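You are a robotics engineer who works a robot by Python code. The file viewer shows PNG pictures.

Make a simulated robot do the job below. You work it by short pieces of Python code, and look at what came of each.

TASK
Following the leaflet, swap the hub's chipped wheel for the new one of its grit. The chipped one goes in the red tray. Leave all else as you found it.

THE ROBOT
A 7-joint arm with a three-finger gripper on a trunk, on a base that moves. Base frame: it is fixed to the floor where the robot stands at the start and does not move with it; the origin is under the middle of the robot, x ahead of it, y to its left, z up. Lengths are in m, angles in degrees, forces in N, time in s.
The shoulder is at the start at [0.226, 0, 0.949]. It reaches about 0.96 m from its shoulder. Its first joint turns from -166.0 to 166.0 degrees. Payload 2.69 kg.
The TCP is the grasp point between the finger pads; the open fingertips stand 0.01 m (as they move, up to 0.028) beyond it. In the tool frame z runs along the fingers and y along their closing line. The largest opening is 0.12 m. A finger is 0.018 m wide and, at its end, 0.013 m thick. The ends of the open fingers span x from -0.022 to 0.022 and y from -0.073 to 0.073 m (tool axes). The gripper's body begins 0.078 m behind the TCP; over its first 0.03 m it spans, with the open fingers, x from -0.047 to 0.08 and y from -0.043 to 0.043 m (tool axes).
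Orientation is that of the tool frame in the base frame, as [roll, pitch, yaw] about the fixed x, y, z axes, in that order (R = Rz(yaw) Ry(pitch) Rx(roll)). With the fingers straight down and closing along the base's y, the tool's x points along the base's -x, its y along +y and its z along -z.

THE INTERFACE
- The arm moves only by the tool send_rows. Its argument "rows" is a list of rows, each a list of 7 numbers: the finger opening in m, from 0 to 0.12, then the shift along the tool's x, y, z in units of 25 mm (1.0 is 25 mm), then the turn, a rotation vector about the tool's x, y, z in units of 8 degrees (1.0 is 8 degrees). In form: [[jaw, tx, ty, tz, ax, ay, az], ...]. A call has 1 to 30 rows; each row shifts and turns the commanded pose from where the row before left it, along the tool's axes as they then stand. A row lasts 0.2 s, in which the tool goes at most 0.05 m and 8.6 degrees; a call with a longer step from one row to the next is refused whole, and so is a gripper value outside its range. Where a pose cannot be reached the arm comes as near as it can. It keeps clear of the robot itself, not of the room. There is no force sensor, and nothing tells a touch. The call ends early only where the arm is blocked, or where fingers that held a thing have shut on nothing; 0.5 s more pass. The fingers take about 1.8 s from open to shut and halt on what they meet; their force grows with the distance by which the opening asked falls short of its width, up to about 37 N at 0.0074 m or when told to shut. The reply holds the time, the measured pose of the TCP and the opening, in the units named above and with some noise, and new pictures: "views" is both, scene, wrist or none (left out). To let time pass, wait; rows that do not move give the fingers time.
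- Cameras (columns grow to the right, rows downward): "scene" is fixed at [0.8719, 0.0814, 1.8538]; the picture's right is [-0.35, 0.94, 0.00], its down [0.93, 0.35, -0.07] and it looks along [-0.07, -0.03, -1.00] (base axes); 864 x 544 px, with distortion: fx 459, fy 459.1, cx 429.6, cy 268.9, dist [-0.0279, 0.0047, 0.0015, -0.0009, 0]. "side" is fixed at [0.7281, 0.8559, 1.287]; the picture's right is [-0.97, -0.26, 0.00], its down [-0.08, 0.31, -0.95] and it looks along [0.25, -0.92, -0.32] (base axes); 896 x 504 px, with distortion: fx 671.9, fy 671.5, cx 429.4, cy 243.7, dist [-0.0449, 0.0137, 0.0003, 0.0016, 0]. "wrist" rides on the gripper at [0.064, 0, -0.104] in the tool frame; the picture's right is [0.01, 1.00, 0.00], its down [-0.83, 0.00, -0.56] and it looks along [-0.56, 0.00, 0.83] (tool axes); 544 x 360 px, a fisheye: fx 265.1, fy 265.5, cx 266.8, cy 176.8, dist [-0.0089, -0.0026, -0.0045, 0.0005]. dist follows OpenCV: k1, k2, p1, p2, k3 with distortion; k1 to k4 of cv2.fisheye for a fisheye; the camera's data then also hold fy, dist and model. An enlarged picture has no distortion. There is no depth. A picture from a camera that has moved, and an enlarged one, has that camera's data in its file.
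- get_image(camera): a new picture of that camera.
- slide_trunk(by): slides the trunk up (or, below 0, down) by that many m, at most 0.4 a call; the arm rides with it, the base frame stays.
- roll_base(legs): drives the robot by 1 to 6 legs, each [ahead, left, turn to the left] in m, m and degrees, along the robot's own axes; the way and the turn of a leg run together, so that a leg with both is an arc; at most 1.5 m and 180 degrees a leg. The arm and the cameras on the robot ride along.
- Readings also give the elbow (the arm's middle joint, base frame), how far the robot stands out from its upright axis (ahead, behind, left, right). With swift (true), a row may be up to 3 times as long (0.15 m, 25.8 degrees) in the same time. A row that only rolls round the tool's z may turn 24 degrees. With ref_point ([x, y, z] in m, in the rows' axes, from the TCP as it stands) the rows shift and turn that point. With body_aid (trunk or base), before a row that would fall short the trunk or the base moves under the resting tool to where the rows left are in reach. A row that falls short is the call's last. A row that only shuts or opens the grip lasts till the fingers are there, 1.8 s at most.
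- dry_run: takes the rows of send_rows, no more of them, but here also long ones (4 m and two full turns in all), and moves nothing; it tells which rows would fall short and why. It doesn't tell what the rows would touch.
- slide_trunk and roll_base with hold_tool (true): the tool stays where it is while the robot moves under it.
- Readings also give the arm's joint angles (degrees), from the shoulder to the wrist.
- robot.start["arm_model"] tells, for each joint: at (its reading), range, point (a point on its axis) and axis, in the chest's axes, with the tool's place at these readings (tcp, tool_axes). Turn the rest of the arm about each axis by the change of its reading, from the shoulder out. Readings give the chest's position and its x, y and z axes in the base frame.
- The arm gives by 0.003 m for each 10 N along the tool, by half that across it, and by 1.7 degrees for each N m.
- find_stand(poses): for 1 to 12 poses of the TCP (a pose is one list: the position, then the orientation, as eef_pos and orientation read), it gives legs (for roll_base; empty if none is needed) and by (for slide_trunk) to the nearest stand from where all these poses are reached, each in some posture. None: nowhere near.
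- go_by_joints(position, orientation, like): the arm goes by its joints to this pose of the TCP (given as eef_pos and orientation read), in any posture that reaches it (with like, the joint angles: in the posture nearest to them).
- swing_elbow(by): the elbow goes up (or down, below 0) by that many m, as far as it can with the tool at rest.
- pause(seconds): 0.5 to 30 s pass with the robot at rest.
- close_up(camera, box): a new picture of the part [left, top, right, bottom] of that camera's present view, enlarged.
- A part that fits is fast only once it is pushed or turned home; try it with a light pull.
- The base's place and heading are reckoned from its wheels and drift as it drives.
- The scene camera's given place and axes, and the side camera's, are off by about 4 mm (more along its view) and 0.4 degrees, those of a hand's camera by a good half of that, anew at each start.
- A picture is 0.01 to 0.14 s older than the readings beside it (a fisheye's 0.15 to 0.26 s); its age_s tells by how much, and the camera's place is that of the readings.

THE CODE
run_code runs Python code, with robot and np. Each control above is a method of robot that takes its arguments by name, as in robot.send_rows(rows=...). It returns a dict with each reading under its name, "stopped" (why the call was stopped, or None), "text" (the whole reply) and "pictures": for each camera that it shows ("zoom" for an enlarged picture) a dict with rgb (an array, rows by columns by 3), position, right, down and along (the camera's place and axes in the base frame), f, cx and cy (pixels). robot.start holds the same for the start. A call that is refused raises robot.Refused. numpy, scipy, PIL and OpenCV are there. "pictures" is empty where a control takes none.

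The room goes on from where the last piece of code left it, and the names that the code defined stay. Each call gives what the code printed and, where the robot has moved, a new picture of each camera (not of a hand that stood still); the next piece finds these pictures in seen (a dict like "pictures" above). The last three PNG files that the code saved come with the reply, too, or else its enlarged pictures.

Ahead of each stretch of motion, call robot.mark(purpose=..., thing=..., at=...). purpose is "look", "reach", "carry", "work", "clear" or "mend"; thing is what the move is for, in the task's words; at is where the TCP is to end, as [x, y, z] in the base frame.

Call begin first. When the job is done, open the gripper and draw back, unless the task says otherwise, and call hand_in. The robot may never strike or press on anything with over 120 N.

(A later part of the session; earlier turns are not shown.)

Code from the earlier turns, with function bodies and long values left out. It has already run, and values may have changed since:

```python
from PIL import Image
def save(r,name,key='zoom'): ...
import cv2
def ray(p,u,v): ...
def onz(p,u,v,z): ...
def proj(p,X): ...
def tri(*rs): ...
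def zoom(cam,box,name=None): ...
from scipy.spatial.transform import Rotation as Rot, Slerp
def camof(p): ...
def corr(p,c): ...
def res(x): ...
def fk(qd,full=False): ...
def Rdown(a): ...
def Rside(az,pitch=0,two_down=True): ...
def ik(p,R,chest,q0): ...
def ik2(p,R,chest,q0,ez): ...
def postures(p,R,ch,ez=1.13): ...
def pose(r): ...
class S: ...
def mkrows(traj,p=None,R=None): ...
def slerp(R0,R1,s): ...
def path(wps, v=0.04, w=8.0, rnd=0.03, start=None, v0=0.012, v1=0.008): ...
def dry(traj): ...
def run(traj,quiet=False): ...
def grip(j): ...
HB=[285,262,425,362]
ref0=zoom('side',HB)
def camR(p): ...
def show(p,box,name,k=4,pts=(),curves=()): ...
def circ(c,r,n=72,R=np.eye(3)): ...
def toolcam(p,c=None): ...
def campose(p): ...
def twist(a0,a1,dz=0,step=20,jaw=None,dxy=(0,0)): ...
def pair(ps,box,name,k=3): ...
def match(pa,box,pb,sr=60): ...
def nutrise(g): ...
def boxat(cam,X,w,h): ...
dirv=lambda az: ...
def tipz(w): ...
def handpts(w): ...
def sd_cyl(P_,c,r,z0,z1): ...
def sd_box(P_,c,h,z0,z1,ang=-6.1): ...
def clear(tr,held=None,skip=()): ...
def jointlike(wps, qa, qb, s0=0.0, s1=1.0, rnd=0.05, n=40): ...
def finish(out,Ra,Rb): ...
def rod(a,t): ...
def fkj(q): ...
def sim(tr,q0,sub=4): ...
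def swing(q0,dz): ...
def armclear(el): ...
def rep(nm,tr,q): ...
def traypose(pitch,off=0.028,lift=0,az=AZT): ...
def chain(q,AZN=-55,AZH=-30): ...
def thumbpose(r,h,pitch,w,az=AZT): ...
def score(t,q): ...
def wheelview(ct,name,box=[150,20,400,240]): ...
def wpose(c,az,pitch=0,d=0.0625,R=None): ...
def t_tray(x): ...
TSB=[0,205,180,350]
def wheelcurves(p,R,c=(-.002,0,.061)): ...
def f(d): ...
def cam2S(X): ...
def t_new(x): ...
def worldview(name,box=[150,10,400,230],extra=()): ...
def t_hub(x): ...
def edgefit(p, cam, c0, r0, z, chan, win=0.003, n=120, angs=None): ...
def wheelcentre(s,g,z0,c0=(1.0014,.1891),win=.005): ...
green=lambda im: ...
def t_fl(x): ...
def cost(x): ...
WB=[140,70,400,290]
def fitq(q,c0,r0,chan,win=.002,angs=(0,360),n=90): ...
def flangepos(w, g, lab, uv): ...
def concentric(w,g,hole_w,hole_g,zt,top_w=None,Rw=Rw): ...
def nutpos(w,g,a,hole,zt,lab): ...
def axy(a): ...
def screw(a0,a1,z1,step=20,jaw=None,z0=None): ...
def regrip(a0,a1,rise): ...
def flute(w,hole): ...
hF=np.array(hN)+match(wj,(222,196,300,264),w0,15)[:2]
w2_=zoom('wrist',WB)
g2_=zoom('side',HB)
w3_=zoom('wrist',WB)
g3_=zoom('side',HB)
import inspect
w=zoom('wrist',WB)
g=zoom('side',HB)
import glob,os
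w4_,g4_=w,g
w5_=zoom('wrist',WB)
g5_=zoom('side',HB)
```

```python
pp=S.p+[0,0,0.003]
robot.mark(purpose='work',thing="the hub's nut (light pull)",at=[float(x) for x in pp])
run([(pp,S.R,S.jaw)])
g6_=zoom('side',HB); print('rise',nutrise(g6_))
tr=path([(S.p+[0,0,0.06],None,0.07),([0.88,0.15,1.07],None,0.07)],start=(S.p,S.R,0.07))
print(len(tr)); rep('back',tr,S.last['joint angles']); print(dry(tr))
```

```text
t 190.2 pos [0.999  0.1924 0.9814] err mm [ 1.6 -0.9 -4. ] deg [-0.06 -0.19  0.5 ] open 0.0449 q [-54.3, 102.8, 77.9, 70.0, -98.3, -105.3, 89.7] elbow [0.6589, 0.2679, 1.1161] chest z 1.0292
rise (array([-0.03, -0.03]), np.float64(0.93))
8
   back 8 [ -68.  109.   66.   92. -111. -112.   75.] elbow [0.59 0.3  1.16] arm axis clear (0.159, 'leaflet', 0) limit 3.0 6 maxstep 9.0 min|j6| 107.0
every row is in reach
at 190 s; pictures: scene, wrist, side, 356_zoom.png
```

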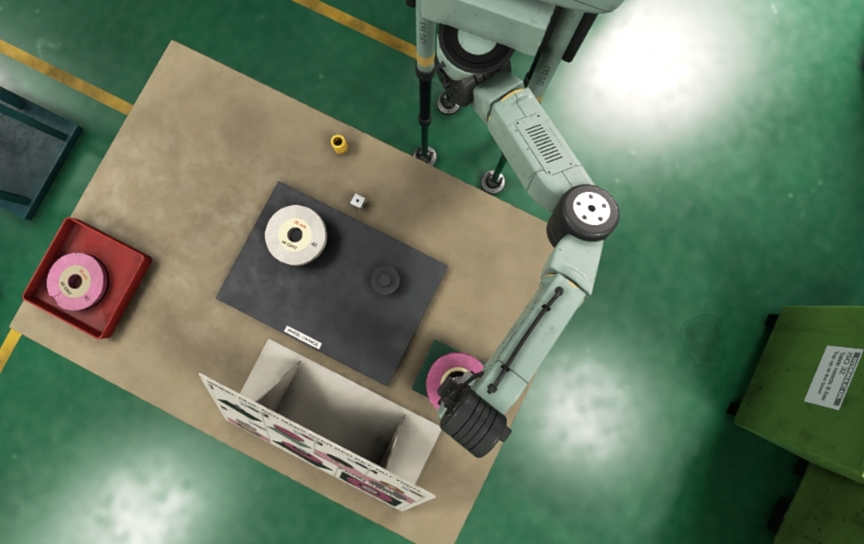

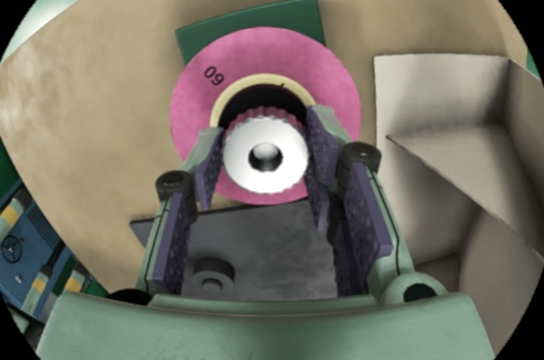

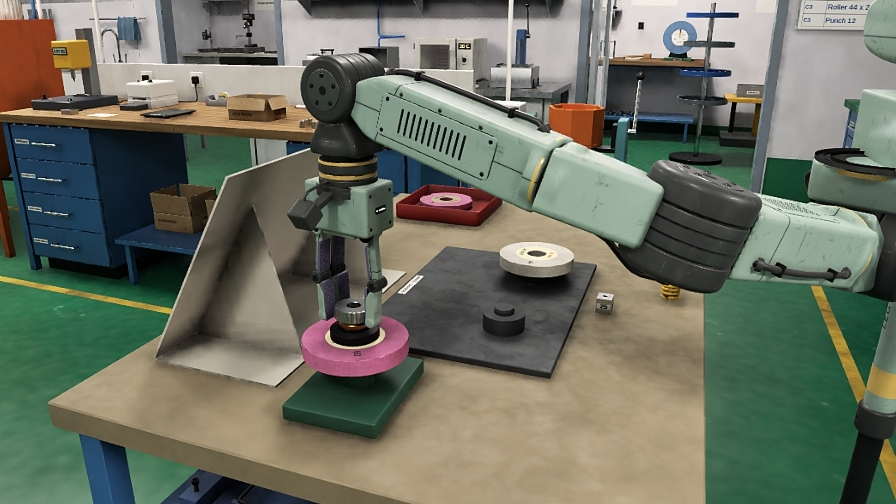

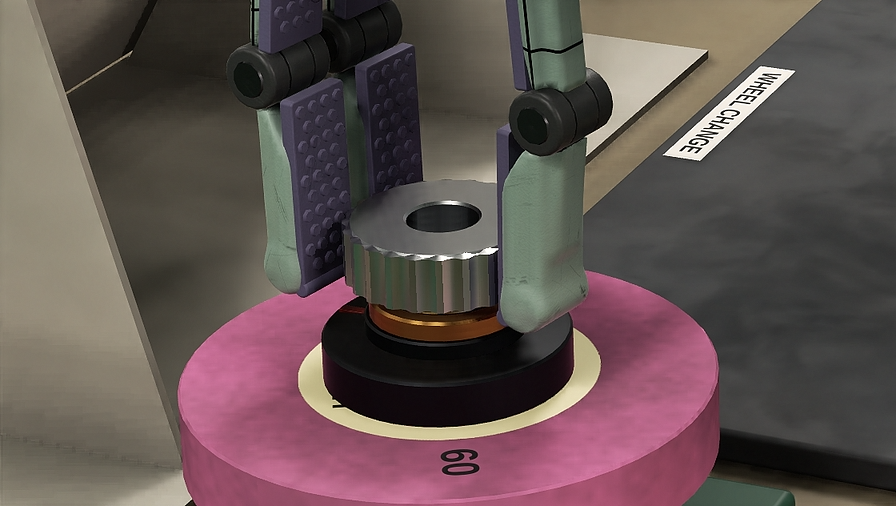

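```python
end=[0.88,0.17,1.06]
robot.mark(purpose='clear',thing="the hub's nut",at=end)
grip(0.07)
tr=path([(S.p+[0,0,0.06],None,0.07),(end,None,0.07)])
rep('back',tr,S.last['joint angles']); d=dry(tr); print(d)
run(tr)
gE=zoom('side',HB); print('rise',nutrise(gE))
Image.fromarray(np.vstack([ref0['rgb'],gE['rgb']])).save('a.png')
t1=zoom('scene',TSB); t2=zoom('scene',[395,335,515,425])
Image.fromarray(np.vstack([cv2.resize(t1['rgb'],(864,544)),cv2.resize(t2['rgb'],(864,544))])).save('b.png')
s0=robot.start['pictures']['scene']['rgb']; s1=robot.get_image(camera='scene')['pictures']['scene']['rgb']
Image.fromarray(np.vstack([s0,s1])).save('c.png')
```

```text
t 191.2 pos [0.9989 0.1943 0.9856] err mm [1.5 1.  0.2] deg [-0.16 -0.16 -0.3 ] open 0.07 q [-54.1, 103.0, 77.8, 69.4, -98.4, -105.5, 90.5] elbow [0.6588, 0.2639, 1.1175] chest z 1.0294
   back 8 [ -69.  108.   67.   92. -110. -112.   78.] elbow [0.58 0.31 1.15] arm axis clear (0.158, 'leaflet', 0) limit 3.0 6 maxstep 9.0 min|j6| 107.0
every row is in reach
t 193.4 pos [0.8795 0.1694 1.0591] err mm [-0.5 -0.6 -0.9] deg [-0.16 -0.16 -0.1 ] open 0.07 q [-70.6, 110.9, 69.7, 92.1, -112.8, -107.9, 79.4] elbow [0.5699, 0.3053, 1.1699] chest z 1.0306
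rise (array([-0.01, -0.04]), np.float64(0.98))
at 193 s; pictures: scene, wrist, side, a.png, b.png, c.png
```

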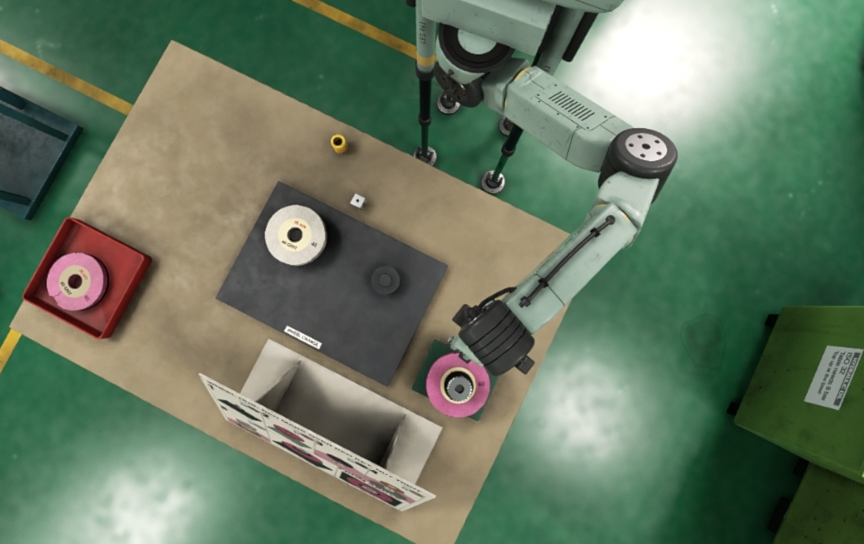

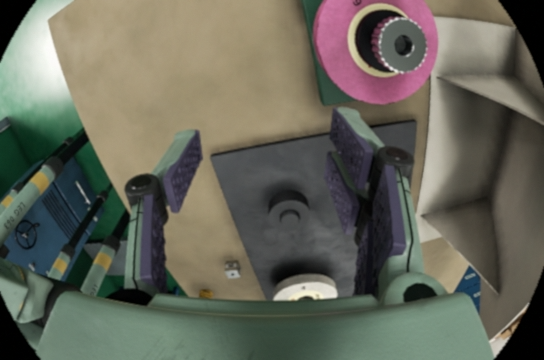

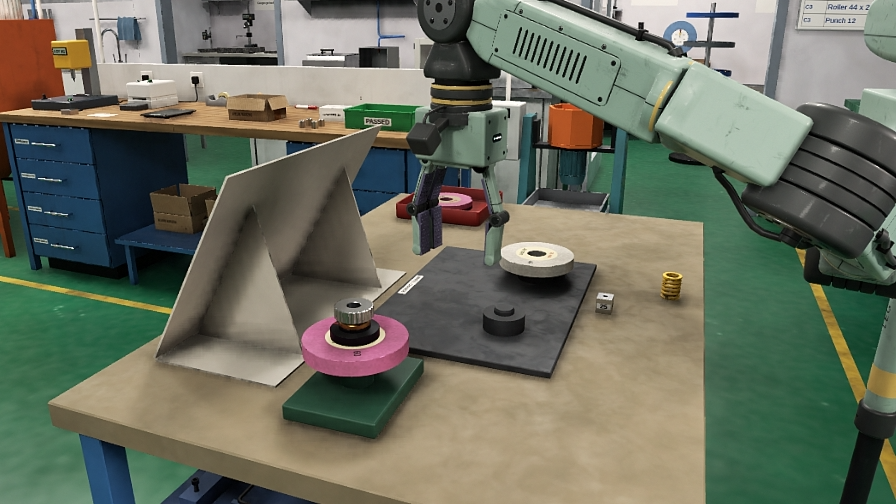

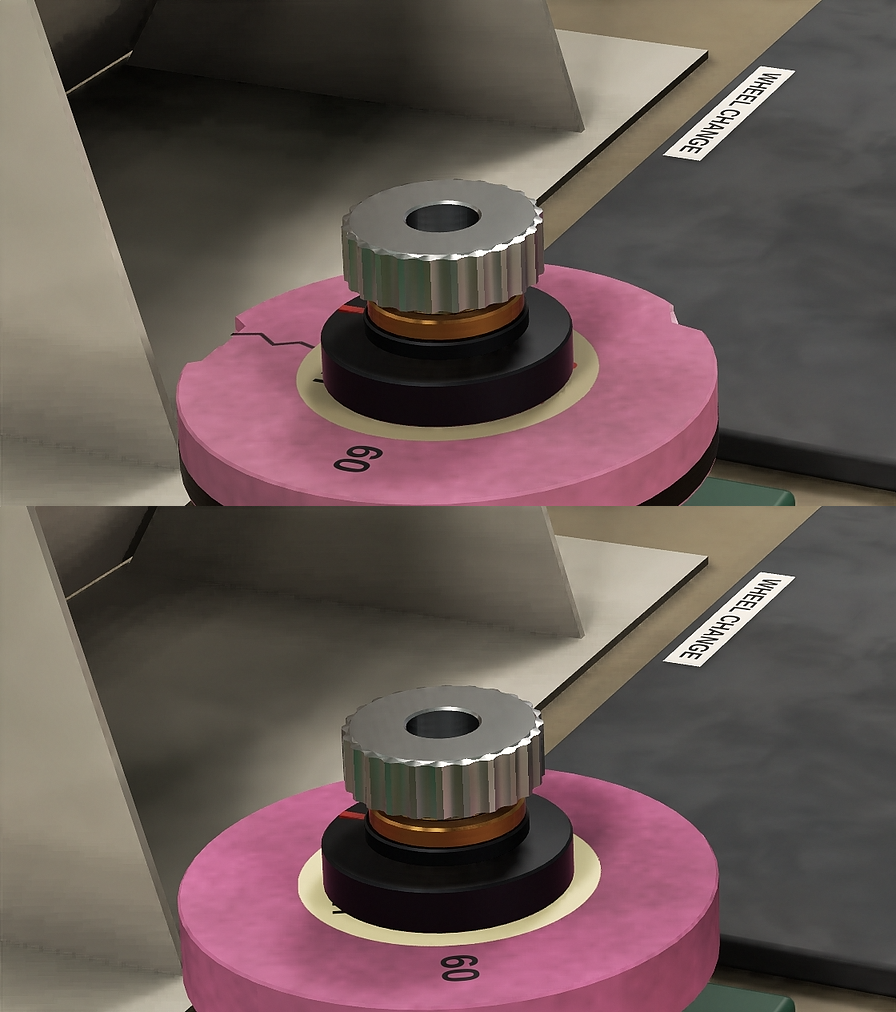

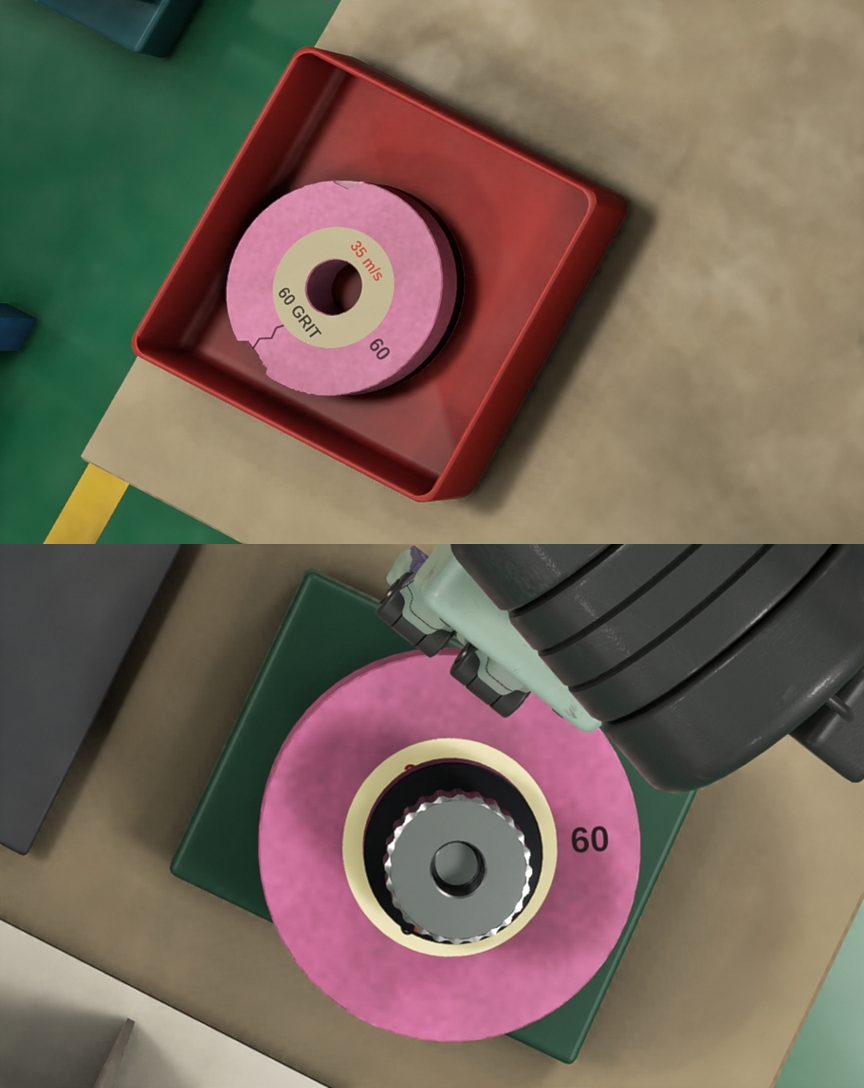

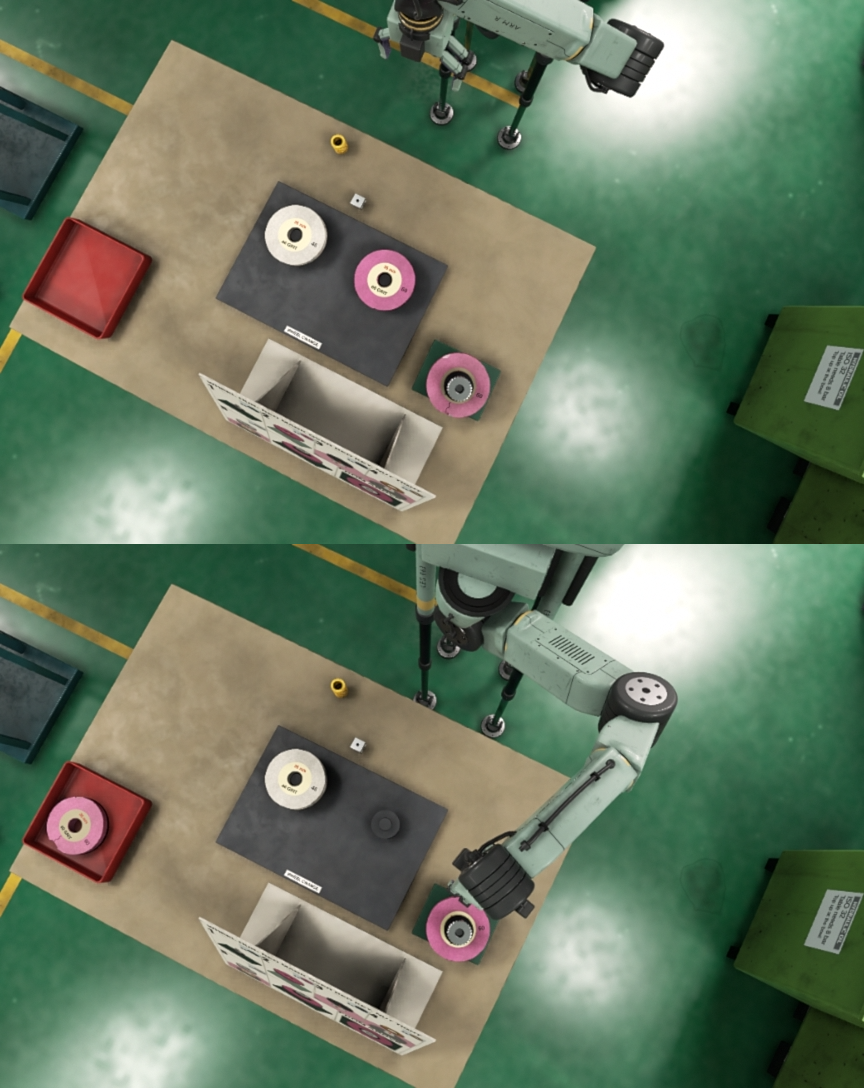

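Request:
hand_in()

```text
Handed in.
```

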